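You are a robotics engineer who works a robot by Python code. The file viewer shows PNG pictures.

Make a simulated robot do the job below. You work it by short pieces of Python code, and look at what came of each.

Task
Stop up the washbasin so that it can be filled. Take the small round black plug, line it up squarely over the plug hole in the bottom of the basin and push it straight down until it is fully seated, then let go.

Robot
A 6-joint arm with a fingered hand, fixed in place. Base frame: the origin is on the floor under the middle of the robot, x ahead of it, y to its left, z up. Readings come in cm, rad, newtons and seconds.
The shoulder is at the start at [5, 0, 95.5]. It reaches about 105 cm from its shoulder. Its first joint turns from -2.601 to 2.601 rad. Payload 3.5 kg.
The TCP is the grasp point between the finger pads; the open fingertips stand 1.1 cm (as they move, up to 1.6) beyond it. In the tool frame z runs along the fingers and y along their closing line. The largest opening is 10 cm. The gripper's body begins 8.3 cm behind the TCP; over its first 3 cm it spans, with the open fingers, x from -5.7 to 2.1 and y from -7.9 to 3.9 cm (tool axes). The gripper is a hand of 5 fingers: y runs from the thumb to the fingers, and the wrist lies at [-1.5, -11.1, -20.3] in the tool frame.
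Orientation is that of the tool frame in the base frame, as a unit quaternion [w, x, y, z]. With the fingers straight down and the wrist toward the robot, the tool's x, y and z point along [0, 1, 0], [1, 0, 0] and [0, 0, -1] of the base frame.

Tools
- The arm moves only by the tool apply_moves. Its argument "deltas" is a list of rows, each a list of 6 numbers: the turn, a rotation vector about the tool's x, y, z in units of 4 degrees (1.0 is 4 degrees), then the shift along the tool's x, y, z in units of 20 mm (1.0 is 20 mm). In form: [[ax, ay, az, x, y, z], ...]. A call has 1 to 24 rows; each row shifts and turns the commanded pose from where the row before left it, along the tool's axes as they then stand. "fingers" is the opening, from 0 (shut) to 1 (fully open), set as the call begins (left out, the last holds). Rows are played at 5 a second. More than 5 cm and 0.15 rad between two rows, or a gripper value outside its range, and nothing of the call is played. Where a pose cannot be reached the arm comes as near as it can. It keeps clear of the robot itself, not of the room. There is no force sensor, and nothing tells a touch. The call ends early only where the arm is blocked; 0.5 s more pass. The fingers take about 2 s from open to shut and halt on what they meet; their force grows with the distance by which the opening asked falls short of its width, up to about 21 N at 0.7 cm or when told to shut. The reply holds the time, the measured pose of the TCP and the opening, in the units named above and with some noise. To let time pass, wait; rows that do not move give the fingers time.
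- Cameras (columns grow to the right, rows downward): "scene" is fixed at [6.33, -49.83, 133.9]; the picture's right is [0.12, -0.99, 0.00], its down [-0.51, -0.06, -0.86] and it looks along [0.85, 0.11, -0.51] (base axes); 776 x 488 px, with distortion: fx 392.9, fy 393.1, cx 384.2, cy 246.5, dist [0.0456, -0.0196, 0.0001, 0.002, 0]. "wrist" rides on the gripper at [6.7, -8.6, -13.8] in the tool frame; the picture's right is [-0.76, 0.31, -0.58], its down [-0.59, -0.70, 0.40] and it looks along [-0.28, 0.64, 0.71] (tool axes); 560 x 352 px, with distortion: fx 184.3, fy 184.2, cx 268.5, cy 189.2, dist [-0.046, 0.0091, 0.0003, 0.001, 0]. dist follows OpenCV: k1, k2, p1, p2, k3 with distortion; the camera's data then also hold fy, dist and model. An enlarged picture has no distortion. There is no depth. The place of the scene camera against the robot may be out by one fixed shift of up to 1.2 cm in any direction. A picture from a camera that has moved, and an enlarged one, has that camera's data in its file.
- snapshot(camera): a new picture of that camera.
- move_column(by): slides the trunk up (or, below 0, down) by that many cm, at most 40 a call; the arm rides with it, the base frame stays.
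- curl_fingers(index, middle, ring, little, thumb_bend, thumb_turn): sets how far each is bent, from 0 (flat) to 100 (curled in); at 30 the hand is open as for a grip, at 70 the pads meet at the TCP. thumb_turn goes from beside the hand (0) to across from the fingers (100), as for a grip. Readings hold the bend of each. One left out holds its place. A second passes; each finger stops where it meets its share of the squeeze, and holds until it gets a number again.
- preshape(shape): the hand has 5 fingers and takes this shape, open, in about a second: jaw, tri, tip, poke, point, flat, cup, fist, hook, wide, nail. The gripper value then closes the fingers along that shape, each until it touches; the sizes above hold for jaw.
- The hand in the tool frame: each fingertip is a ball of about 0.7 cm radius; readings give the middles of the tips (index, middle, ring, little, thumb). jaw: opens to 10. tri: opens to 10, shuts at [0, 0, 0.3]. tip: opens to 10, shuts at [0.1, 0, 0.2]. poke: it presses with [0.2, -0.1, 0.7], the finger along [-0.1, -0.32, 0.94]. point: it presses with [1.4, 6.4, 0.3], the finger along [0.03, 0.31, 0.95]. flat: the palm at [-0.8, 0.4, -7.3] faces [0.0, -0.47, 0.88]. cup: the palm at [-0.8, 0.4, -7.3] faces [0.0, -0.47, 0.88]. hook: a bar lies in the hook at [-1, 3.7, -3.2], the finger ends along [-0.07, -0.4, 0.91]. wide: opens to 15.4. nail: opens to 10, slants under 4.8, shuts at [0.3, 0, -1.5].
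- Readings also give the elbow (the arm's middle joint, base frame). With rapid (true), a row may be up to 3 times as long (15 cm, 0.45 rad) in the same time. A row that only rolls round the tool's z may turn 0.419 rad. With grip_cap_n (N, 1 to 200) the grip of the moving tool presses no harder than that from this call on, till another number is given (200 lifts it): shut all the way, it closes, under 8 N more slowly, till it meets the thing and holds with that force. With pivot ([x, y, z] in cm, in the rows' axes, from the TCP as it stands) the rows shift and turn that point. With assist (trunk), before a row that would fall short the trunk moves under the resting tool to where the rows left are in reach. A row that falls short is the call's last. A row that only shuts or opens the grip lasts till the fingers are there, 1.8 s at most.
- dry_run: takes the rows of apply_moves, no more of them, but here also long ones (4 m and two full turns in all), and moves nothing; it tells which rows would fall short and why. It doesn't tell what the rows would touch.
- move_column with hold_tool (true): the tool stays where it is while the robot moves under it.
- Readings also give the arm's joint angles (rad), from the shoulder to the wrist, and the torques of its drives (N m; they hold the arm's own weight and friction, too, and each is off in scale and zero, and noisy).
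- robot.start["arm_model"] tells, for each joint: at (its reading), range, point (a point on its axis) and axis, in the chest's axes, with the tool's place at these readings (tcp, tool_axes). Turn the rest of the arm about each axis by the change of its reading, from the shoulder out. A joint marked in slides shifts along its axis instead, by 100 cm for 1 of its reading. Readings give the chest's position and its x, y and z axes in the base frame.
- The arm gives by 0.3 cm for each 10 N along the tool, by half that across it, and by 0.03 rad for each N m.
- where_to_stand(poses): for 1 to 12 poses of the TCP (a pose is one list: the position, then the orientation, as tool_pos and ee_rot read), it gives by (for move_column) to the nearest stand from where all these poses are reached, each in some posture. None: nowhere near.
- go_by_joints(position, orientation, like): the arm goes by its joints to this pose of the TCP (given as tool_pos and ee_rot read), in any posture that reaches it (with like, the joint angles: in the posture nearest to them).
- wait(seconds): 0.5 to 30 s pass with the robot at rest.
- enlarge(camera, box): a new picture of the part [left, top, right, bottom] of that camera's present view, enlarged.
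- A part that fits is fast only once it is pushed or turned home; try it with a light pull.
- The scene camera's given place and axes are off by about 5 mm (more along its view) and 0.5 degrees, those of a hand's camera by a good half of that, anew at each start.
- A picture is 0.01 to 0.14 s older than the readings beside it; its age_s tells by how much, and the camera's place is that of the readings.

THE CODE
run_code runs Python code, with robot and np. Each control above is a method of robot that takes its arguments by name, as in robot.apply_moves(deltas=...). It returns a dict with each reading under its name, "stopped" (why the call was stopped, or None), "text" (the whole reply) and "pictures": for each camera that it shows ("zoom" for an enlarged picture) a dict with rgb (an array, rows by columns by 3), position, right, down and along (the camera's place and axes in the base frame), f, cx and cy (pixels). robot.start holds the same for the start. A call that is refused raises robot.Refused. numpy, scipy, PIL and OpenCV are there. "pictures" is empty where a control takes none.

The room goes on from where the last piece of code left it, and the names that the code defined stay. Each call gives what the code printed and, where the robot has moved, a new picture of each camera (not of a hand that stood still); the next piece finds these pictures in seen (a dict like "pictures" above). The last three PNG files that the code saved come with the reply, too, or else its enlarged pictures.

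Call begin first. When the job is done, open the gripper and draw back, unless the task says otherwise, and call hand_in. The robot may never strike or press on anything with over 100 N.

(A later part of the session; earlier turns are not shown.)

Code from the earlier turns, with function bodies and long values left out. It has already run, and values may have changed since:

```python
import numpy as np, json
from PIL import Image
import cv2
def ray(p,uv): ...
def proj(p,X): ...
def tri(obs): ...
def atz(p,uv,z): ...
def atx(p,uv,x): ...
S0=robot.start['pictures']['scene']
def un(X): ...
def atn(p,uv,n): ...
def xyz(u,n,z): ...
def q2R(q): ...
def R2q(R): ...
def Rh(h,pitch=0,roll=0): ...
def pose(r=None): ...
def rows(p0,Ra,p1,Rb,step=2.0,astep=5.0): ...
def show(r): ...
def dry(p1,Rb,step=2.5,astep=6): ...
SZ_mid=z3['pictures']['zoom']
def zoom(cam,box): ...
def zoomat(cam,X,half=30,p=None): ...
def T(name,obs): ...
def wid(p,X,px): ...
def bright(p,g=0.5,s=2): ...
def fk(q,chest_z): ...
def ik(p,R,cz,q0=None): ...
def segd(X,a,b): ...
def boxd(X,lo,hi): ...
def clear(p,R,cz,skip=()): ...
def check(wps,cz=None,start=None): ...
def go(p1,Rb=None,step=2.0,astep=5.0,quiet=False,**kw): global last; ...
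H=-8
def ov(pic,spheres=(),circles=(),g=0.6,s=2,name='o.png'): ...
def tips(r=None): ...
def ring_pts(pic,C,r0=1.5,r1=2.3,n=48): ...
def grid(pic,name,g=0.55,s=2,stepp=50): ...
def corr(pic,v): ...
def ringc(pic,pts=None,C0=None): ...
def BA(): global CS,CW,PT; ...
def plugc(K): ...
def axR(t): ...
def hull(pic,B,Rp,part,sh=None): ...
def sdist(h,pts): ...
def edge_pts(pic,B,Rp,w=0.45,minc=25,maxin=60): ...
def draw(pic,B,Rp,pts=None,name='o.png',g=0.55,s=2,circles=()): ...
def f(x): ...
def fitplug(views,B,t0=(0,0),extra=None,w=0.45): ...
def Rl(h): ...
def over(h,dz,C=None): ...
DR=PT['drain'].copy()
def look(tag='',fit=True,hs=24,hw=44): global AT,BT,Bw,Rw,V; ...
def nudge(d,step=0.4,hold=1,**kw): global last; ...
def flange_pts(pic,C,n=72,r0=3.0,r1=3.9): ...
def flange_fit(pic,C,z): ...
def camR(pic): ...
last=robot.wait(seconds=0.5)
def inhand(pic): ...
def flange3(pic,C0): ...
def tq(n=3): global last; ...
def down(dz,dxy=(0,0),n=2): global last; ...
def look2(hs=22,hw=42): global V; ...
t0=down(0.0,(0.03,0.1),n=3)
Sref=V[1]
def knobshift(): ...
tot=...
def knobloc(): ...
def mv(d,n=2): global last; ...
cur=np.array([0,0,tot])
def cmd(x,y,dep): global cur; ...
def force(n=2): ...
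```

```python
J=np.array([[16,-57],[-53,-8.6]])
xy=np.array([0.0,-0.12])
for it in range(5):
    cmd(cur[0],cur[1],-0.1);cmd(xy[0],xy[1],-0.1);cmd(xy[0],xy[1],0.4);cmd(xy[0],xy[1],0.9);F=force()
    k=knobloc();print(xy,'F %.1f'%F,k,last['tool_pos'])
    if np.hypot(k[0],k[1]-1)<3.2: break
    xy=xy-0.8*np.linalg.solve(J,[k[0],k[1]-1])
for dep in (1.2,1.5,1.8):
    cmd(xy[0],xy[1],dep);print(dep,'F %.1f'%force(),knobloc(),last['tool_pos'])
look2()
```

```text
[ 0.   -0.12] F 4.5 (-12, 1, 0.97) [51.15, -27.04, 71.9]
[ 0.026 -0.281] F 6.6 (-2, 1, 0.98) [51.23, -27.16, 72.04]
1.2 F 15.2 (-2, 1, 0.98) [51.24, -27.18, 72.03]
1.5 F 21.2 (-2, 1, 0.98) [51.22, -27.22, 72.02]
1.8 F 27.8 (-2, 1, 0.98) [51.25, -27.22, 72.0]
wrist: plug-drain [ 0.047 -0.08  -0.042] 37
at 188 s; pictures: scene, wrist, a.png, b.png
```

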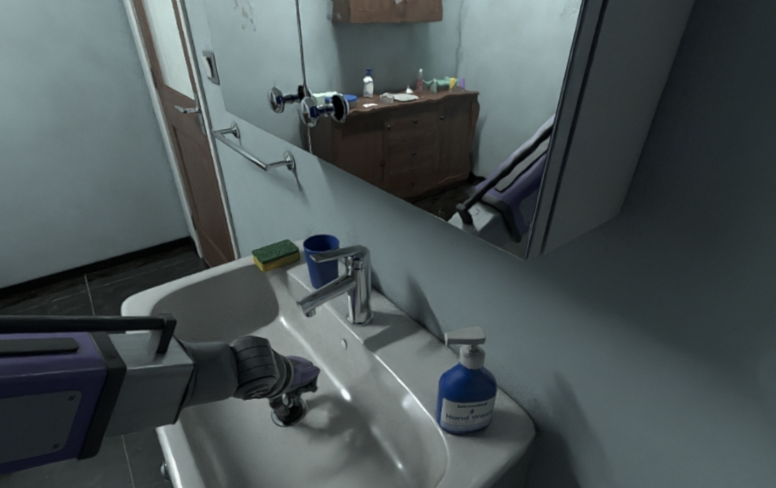

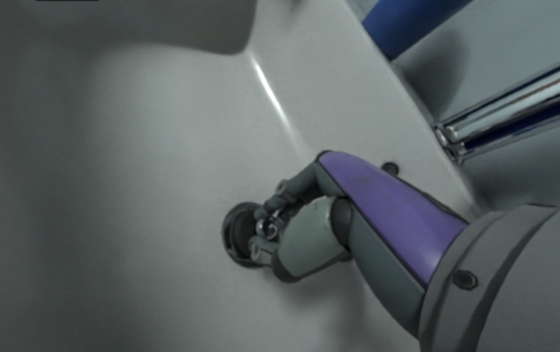

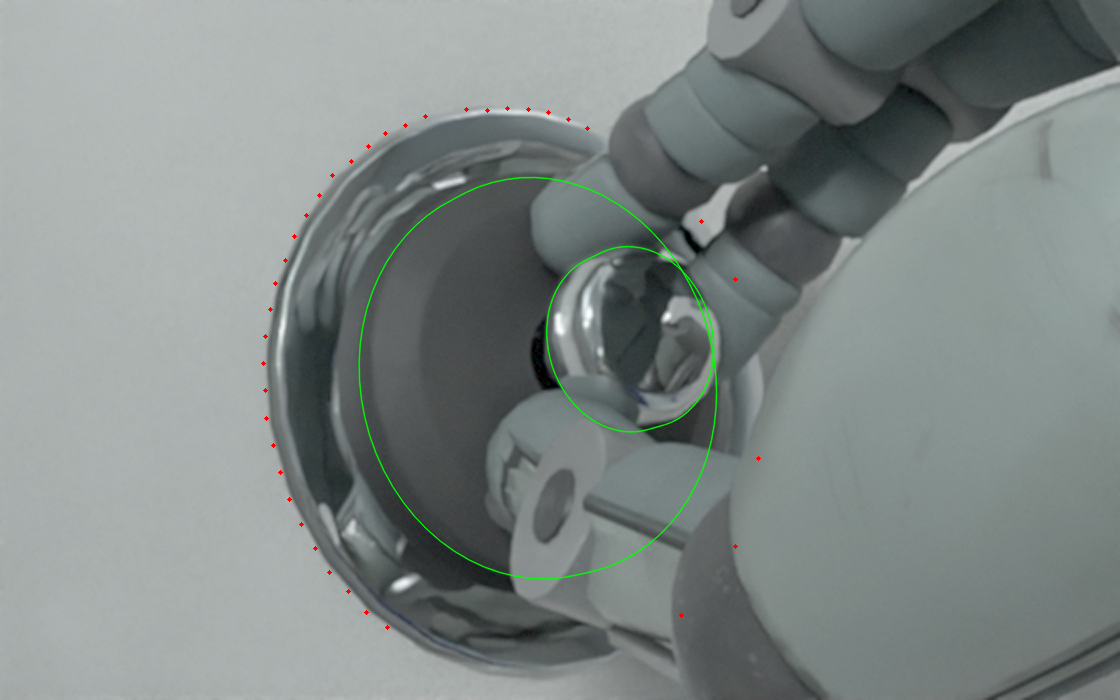

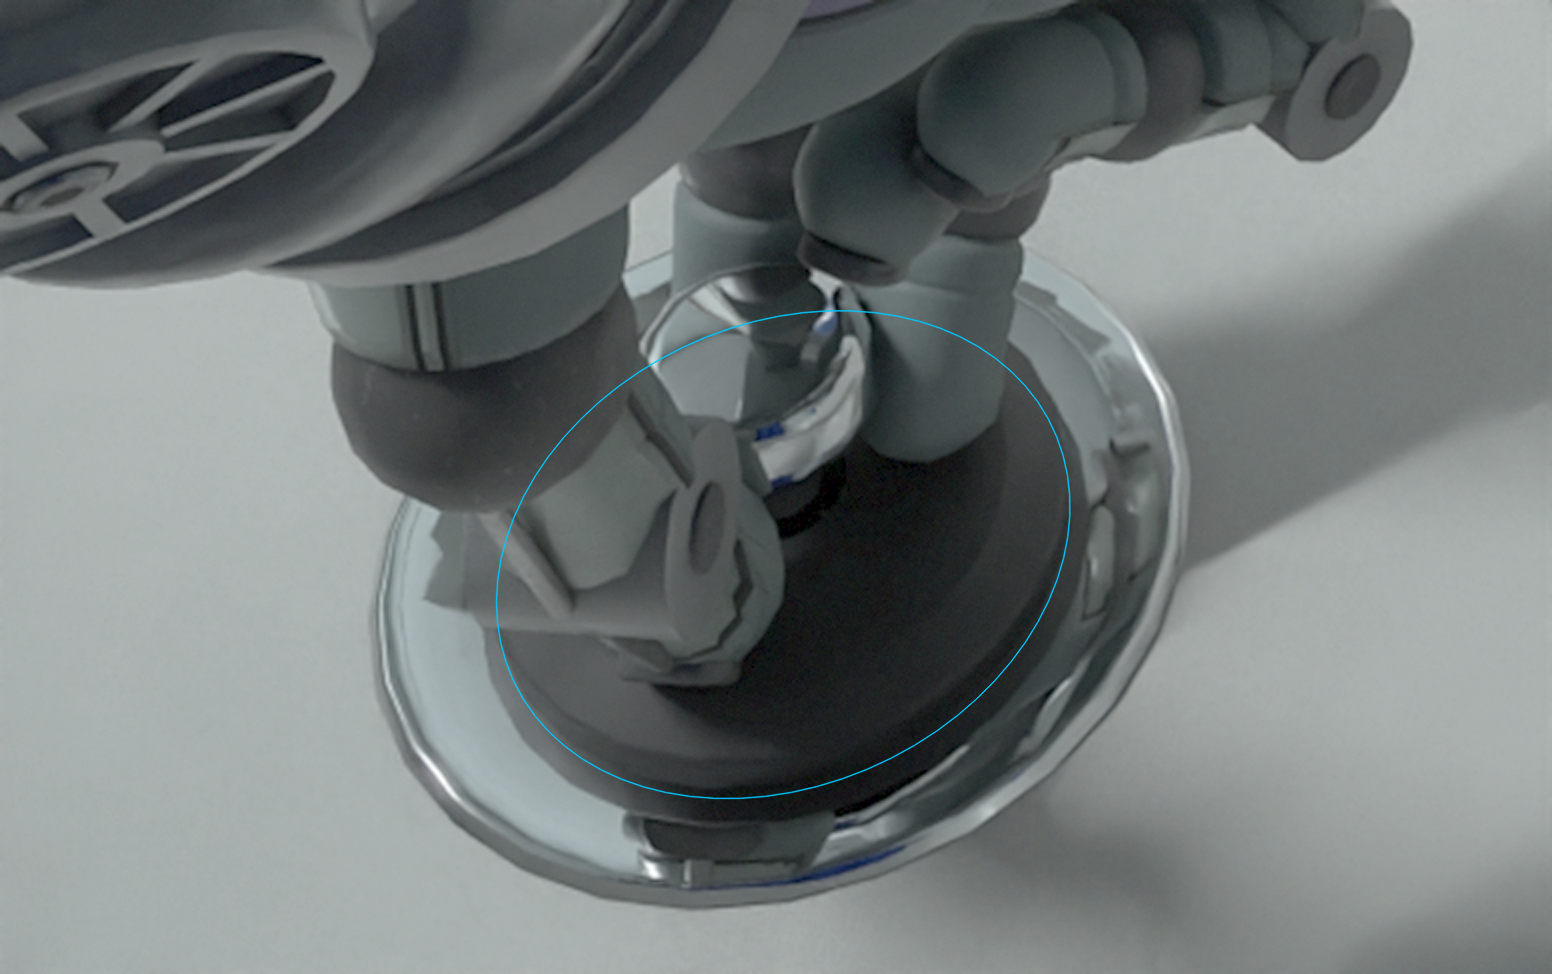

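```python
cmd(xy[0],xy[1],1.2);cmd(xy[0],xy[1],0.9);print('F %.1f'%force(),knobloc())
last=robot.apply_moves(deltas=[[0]*6]*4,grip_cap_n=2);print('F %.1f'%force(),knobloc(),last['opening'])
cmd(xy[0],xy[1],0.6);print('F %.1f'%force(),knobloc(),last['opening'])
last=robot.apply_moves(deltas=[[0]*6]*5,fingers=0.24);print('F %.1f'%force(),knobloc(),last['opening'])
cmd(xy[0],xy[1],0.3)
last=robot.apply_moves(deltas=[[0]*6]*5,fingers=0.42);print('F %.1f'%force(),knobloc(),last['opening'],last['fingertips'])
look2()
```

```text
F 5.6 (4, 3, 0.97)
F 7.7 (3, 6, 0.97) 1.08
F 1.1 (1, 4, 0.98) 1.08
F 2.1 (-6, 10, 0.95) 2.56
F -0.3 (0, 1, 0.92) 4.33 [[0.88, 2.85, 0.41], [-0.79, 2.76, 0.46], [-2.25, -1.73, -4.08], [-3.25, -1.59, -4.83], [0.05, -3.01, 0.35]]
wrist: plug-drain [ 0.109 -0.125  0.175] 41
at 202 s; pictures: scene, wrist, a.png, b.png
```

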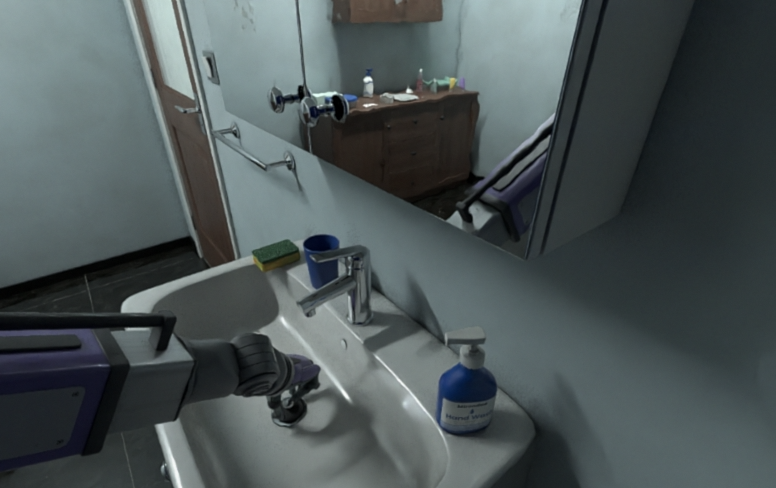

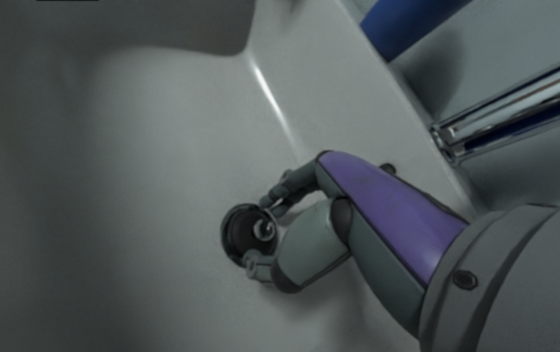

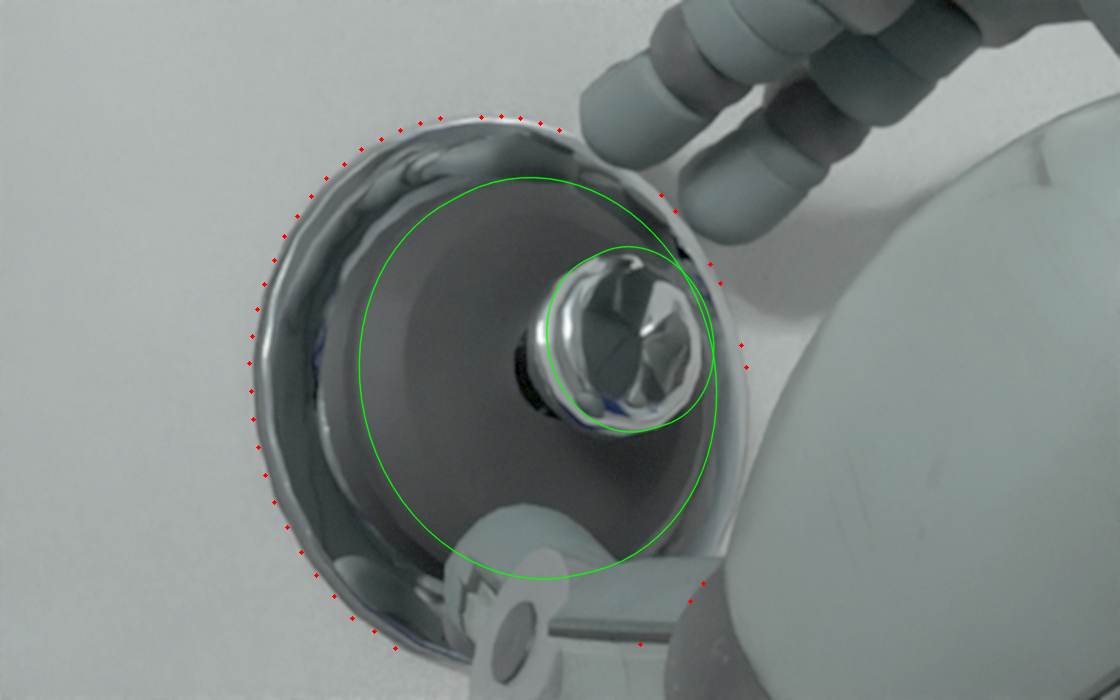

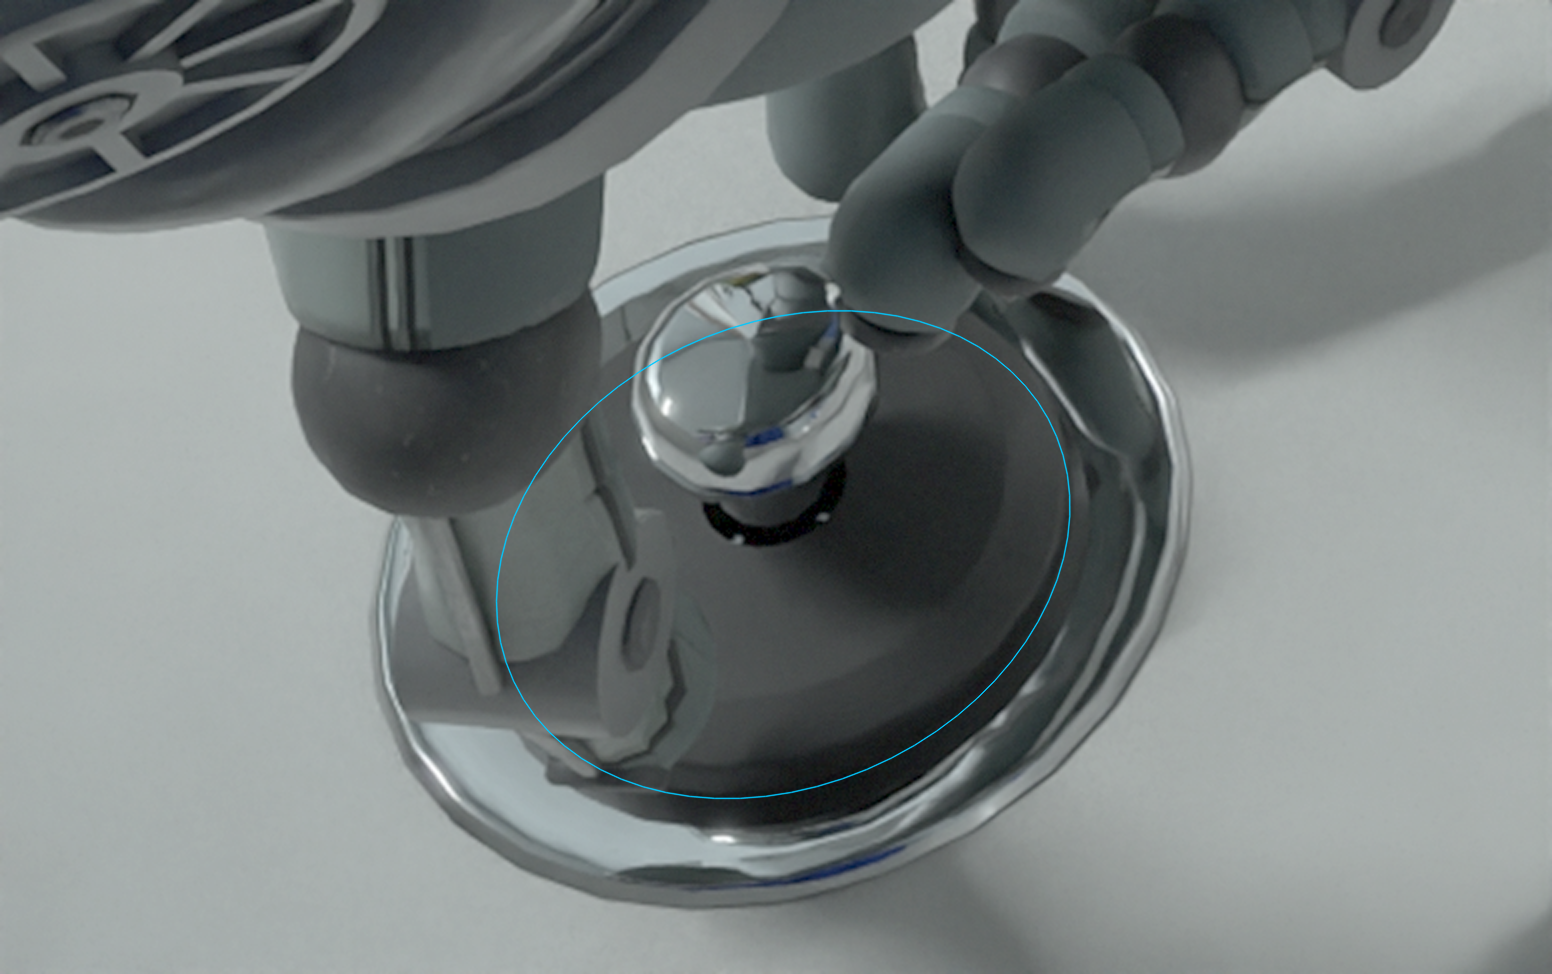

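```python
nudge([0,0,3.8],step=0.6)
go(xyz(7,-57,79),Rl(H),step=1.2)
sa=zoomat('scene',DR+[0,0,0.5],22,corr(S0,CS));wb=zoomat('wrist',DR+[0,0,0.5],34)
VV=[corr(wb,CW),corr(sa,CS)]
Cs=[flange_fit(v,DR,DR[2])[0] for v in VV];print(Cs)
for v,C,nm in zip(VV,Cs,('a.png','b.png')):
    draw(v,np.r_[C[:2],DR[2]+0.05],np.eye(3),None,nm,circles=[(np.r_[C[:2],DR[2]],3.42)],g=0.5)
```

```text
t 203.6 pos [ 51.03 -27.11  76.  ] un [ 16.914 -55.253  76.   ] head -8.08 z [-0.049  0.026 -0.998] open 4.33 stopped None
   q [0.654, 1.087, 0.0, 0.031, 0.506, -0.628, -0.848] tq [-1.13, 11.95, 0.78, -11.6, 0.38, 0.27, 0.04] chest [0.12, -0.06, 120.57]
t 205.9 pos [ 45.3  -35.43  78.85] un [  6.979 -57.085  78.85 ] head -8.24 z [-0.059  0.028 -0.998] open 4.33 stopped None
   q [0.869, 1.154, 0.0, 0.035, 0.56, -0.787, -1.045] tq [-0.62, 12.01, 0.51, -10.79, 0.52, 0.27, 0.16] chest [0.1, -0.08, 120.57]
[array([ 50.761, -27.023,   3.395]), array([ 50.845, -27.052,   3.438])]
at 206 s; pictures: scene, wrist, a.png, b.png
```

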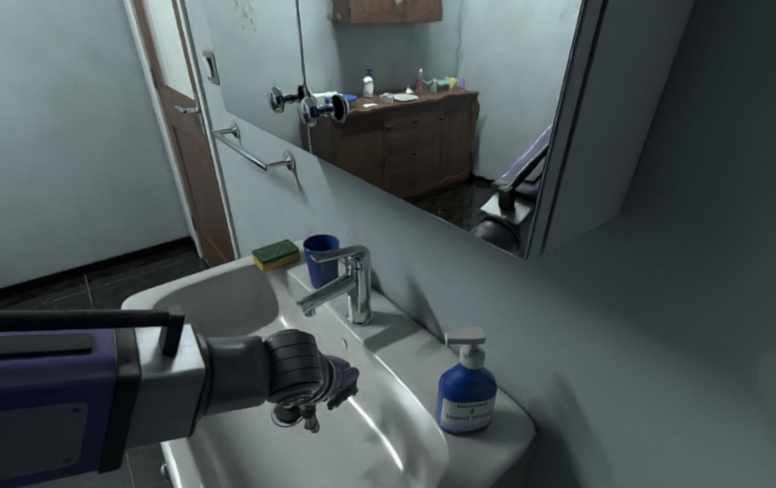

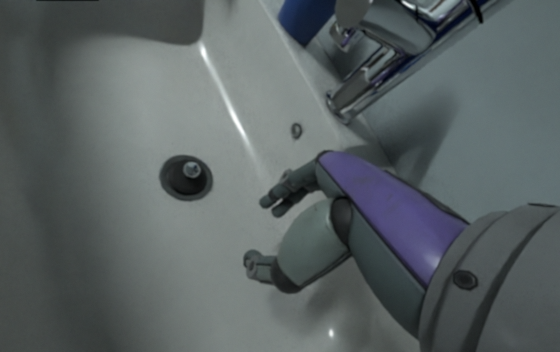

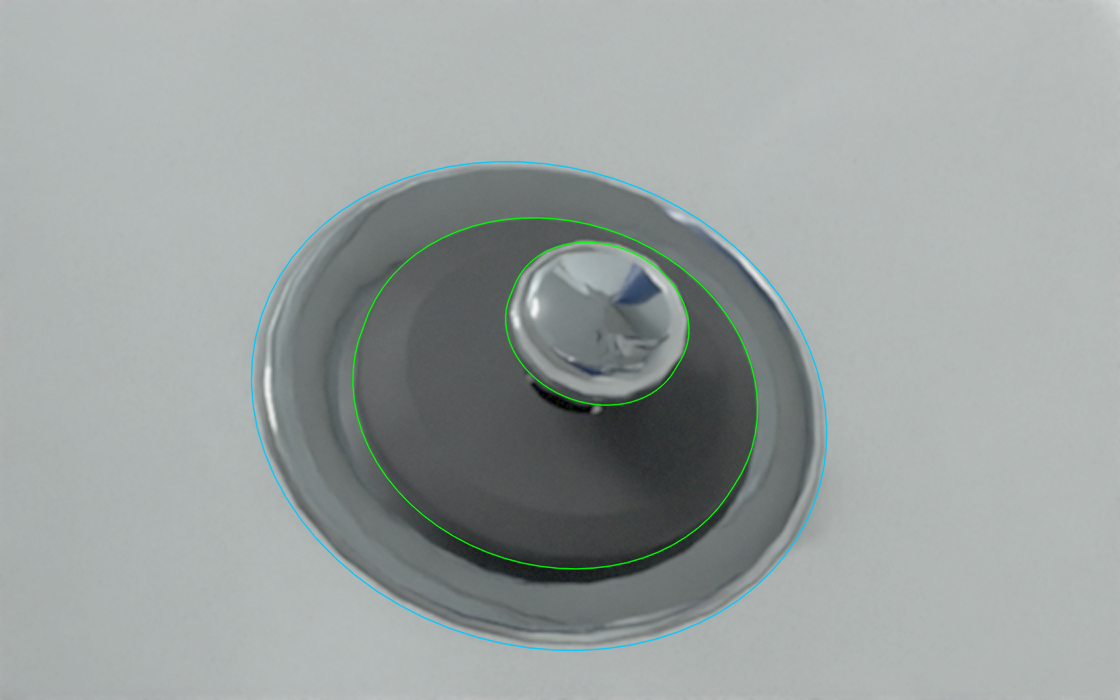

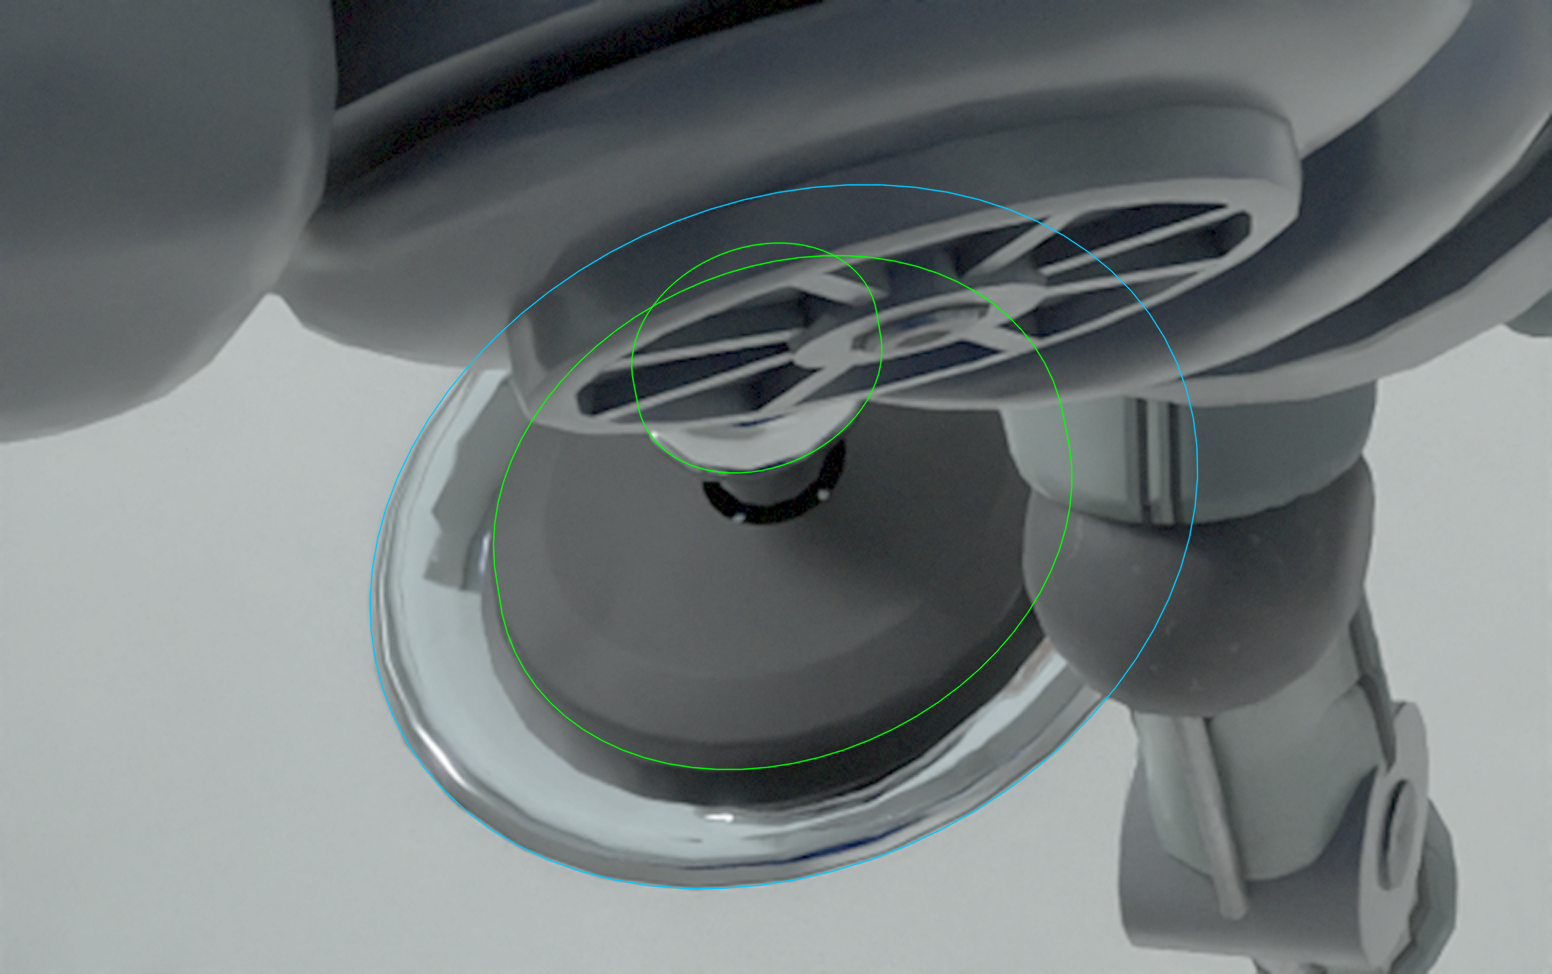

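```python
check([(xyz(5.5,-60.5,88),Rh(H))])
go(xyz(5.5,-60.5,88),Rh(H),step=1.5)
last=robot.move_column(by=-25,hold_tool=True);show(last)
check([(xyz(5,-55,101),Rh(H)),([54,-16,106],Rh(H)),([64,-2,110],Rh(H))])
```

```text
-> [  5.5 -60.5  88. ] slide 0.029..0.034 q2 1.17..1.33 q6 -0.91..-0.80 [(4.4, ('mpip', 'deck')), (4.7, ('mtip', 'deck')), (4.9, ('rpip', 'deck')), (5.1, ('imcp', 'spout')), (5.1, ('lpip', 'deck')), (5.7, ('itip', 'deck'))]
t 207.7 pos [ 46.82 -38.81  88.  ] un [  5.664 -60.55   88.   ] head -8.11 z [-0.004  0.002 -1.   ] open 4.33 stopped None
   q [0.904, 1.326, 0.0, 0.028, 0.553, -0.911, -1.016] tq [-0.29, 13.27, 1.17, -6.0, 0.61, 0.19, 0.1] chest [0.1, -0.09, 120.57]
t 212.0 pos [ 46.63 -38.8   88.1 ] un [  5.537 -60.408  88.1  ] head -8.11 z [-0.001  0.002 -1.   ] open 4.33 stopped None
   q [0.904, 1.822, 0.0, 0.03, 0.442, -1.349, -0.757] tq [-0.69, 12.72, 1.3, 6.76, 0.57, 0.55, 0.07] chest [-0.03, -0.13, 95.74]
-> [  5. -55. 101.] slide 0.024..0.029 q2 1.84..2.10 q6 -1.61..-1.37 [(5.7, ('ipip', 'spout')), (6.2, ('mtip', 'deck')), (6.8, ('imcp', 'spout')), (6.8, ('palm', 'cab')), (7.0, ('itip', 'deck')), (7.0, ('itip', 'spout'))]
-> [ 26.87  -49.497 106.   ] slide 0.017..0.032 q2 2.11..2.21 q6 -1.60..-1.58 [(5.5, ('palm', 'knobs')), (7.0, ('mpip', 'lever')), (7.0, ('palm', 'cab')), (7.1, ('mtip', 'lever')), (7.4, ('lmcp', 'knobs')), (7.4, ('palm2', 'knobs'))]
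-> [ 43.841 -46.669 110.   ] slide 0.036..0.110 q2 2.19..2.21 q6 -1.58..-1.55 [(7.9, ('palm', 'knobs')), (8.0, ('lmcp', 'knobs')), (10.3, ('lmcp', 'cab')), (10.4, ('mmcp', 'knobs')), (10.5, ('lpip', 'knobs')), (10.5, ('palm2', 'knobs'))]
at 212 s; pictures: scene, wrist
```

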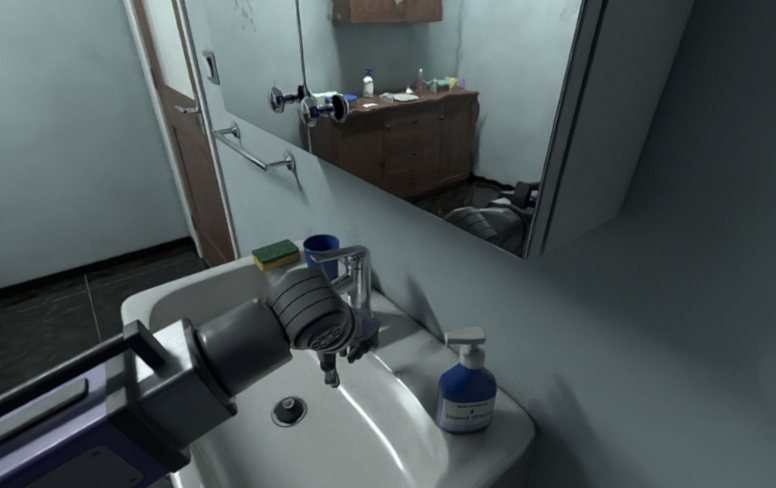

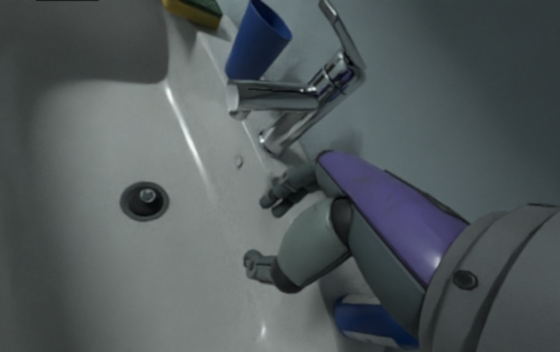

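```python
go(xyz(5,-55,101),Rh(H));go([54,-16,106],Rh(H));go([64,-2,110],Rh(H))
last=robot.apply_moves(deltas=[[0]*6]*3,fingers=1.0,grip_cap_n=200);last=robot.wait(seconds=2);show(last)
e1=zoom('scene',[250,380,330,440]);e2=zoom('scene',[230,200,530,450])
draw(corr(e1,CS),DR+[0,0,0.05],np.eye(3),None,'a.png',circles=[(DR,3.42)],g=0.6)
Image.fromarray(np.vstack([SZ_mid['rgb'],e2['rgb']])).save('b.png')
```

```text
t 213.8 pos [ 42.27 -35.44 100.94] un [  4.83  -54.949 100.94 ] head -8.11 z [-0.002 -0.001 -1.   ] open 4.33 stopped None
   q [0.935, 2.096, 0.0, 0.028, 0.445, -1.609, -0.667] tq [-1.16, 12.12, 1.76, 13.64, 0.51, 0.53, 0.2] chest [-0.04, -0.13, 95.75]
t 216.8 pos [ 54.   -16.02 106.08] un [ 26.856 -49.512 106.08 ] head -7.7 z [ 0.004 -0.002 -1.   ] open 4.33 stopped None
   q [0.403, 2.213, 0.0, 0.031, 0.164, -1.581, -0.215] tq [-0.69, 10.55, 1.37, 16.3, 0.36, 0.88, 0.07] chest [-0.02, -0.09, 95.75]
t 219.7 pos [ 64.04  -1.91 109.92] un [ 43.933 -46.634 109.92 ] head -7.54 z [ 0.001  0.008 -1.   ] open 4.33 stopped None
   q [0.044, 2.197, 0.0, 0.108, -0.047, -1.553, 0.075] tq [-0.93, 11.92, 0.85, 16.75, -0.03, 0.8, 0.08] chest [0.02, 0.12, 95.85]
t 223.5 pos [ 64.01  -1.95 109.95] un [ 43.883 -46.641 109.95 ] head -7.54 z [ 0.001  0.008 -1.   ] open 10.0 stopped None
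   q [0.045, 2.197, 0.0, 0.11, -0.047, -1.553, 0.075] tq [-1.12, 12.49, 1.41, 16.4, -0.05, 0.7, 0.0] chest [0.02, 0.12, 95.85]
at 224 s; pictures: scene, wrist, a.png, b.png
```

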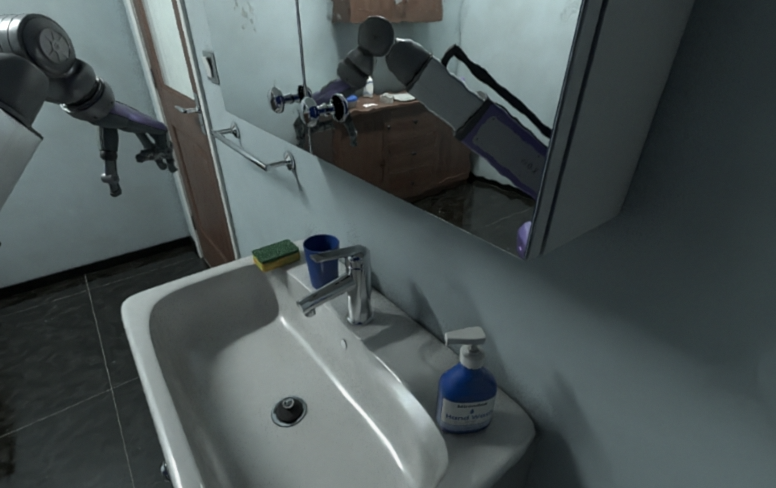

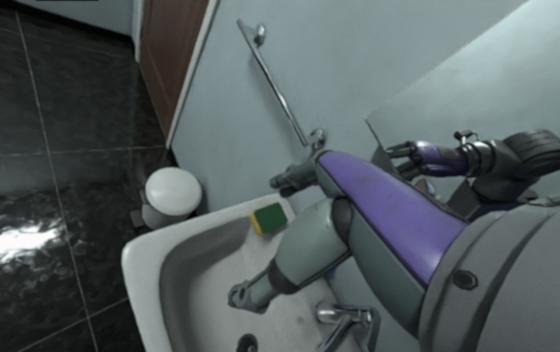

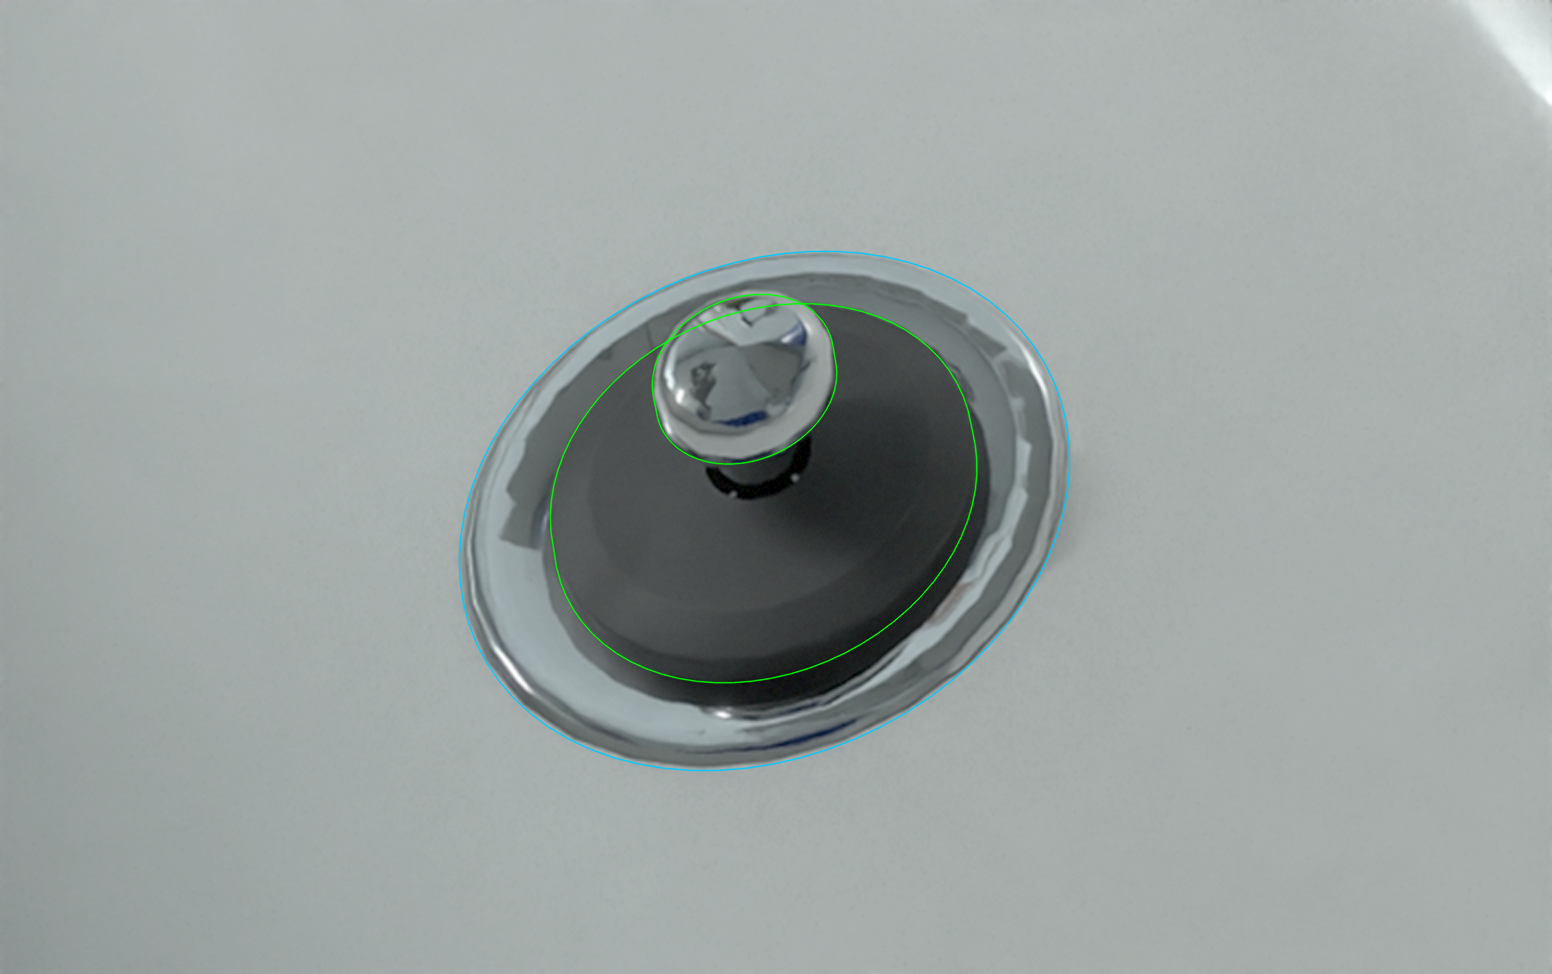

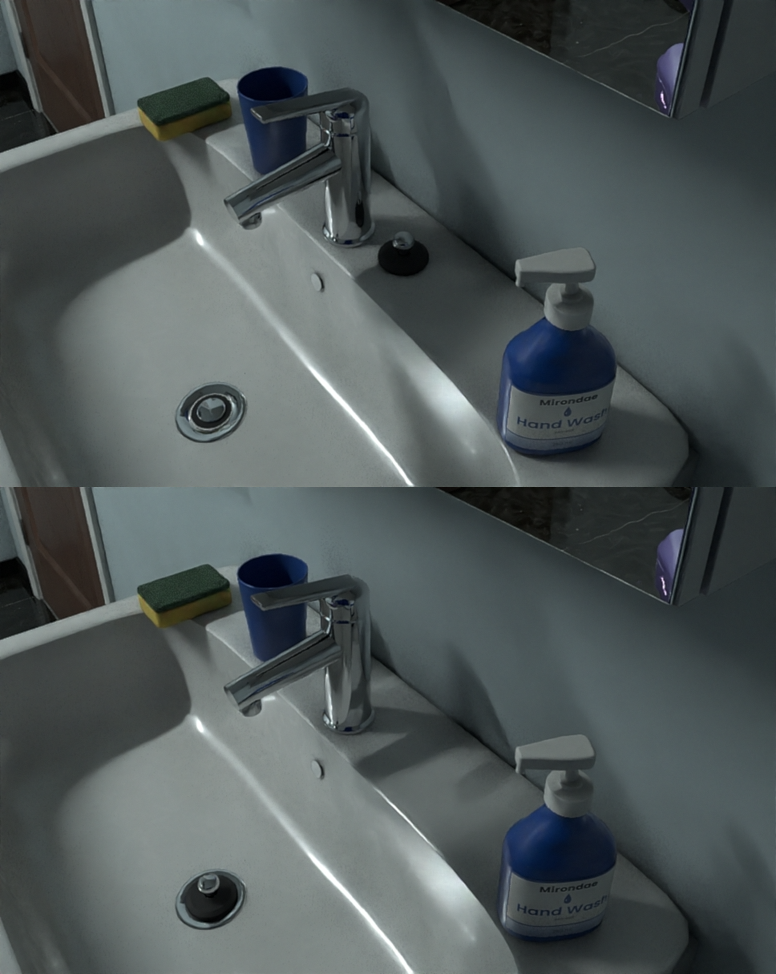

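Request:
hand_in()

```text
Handed in.
```

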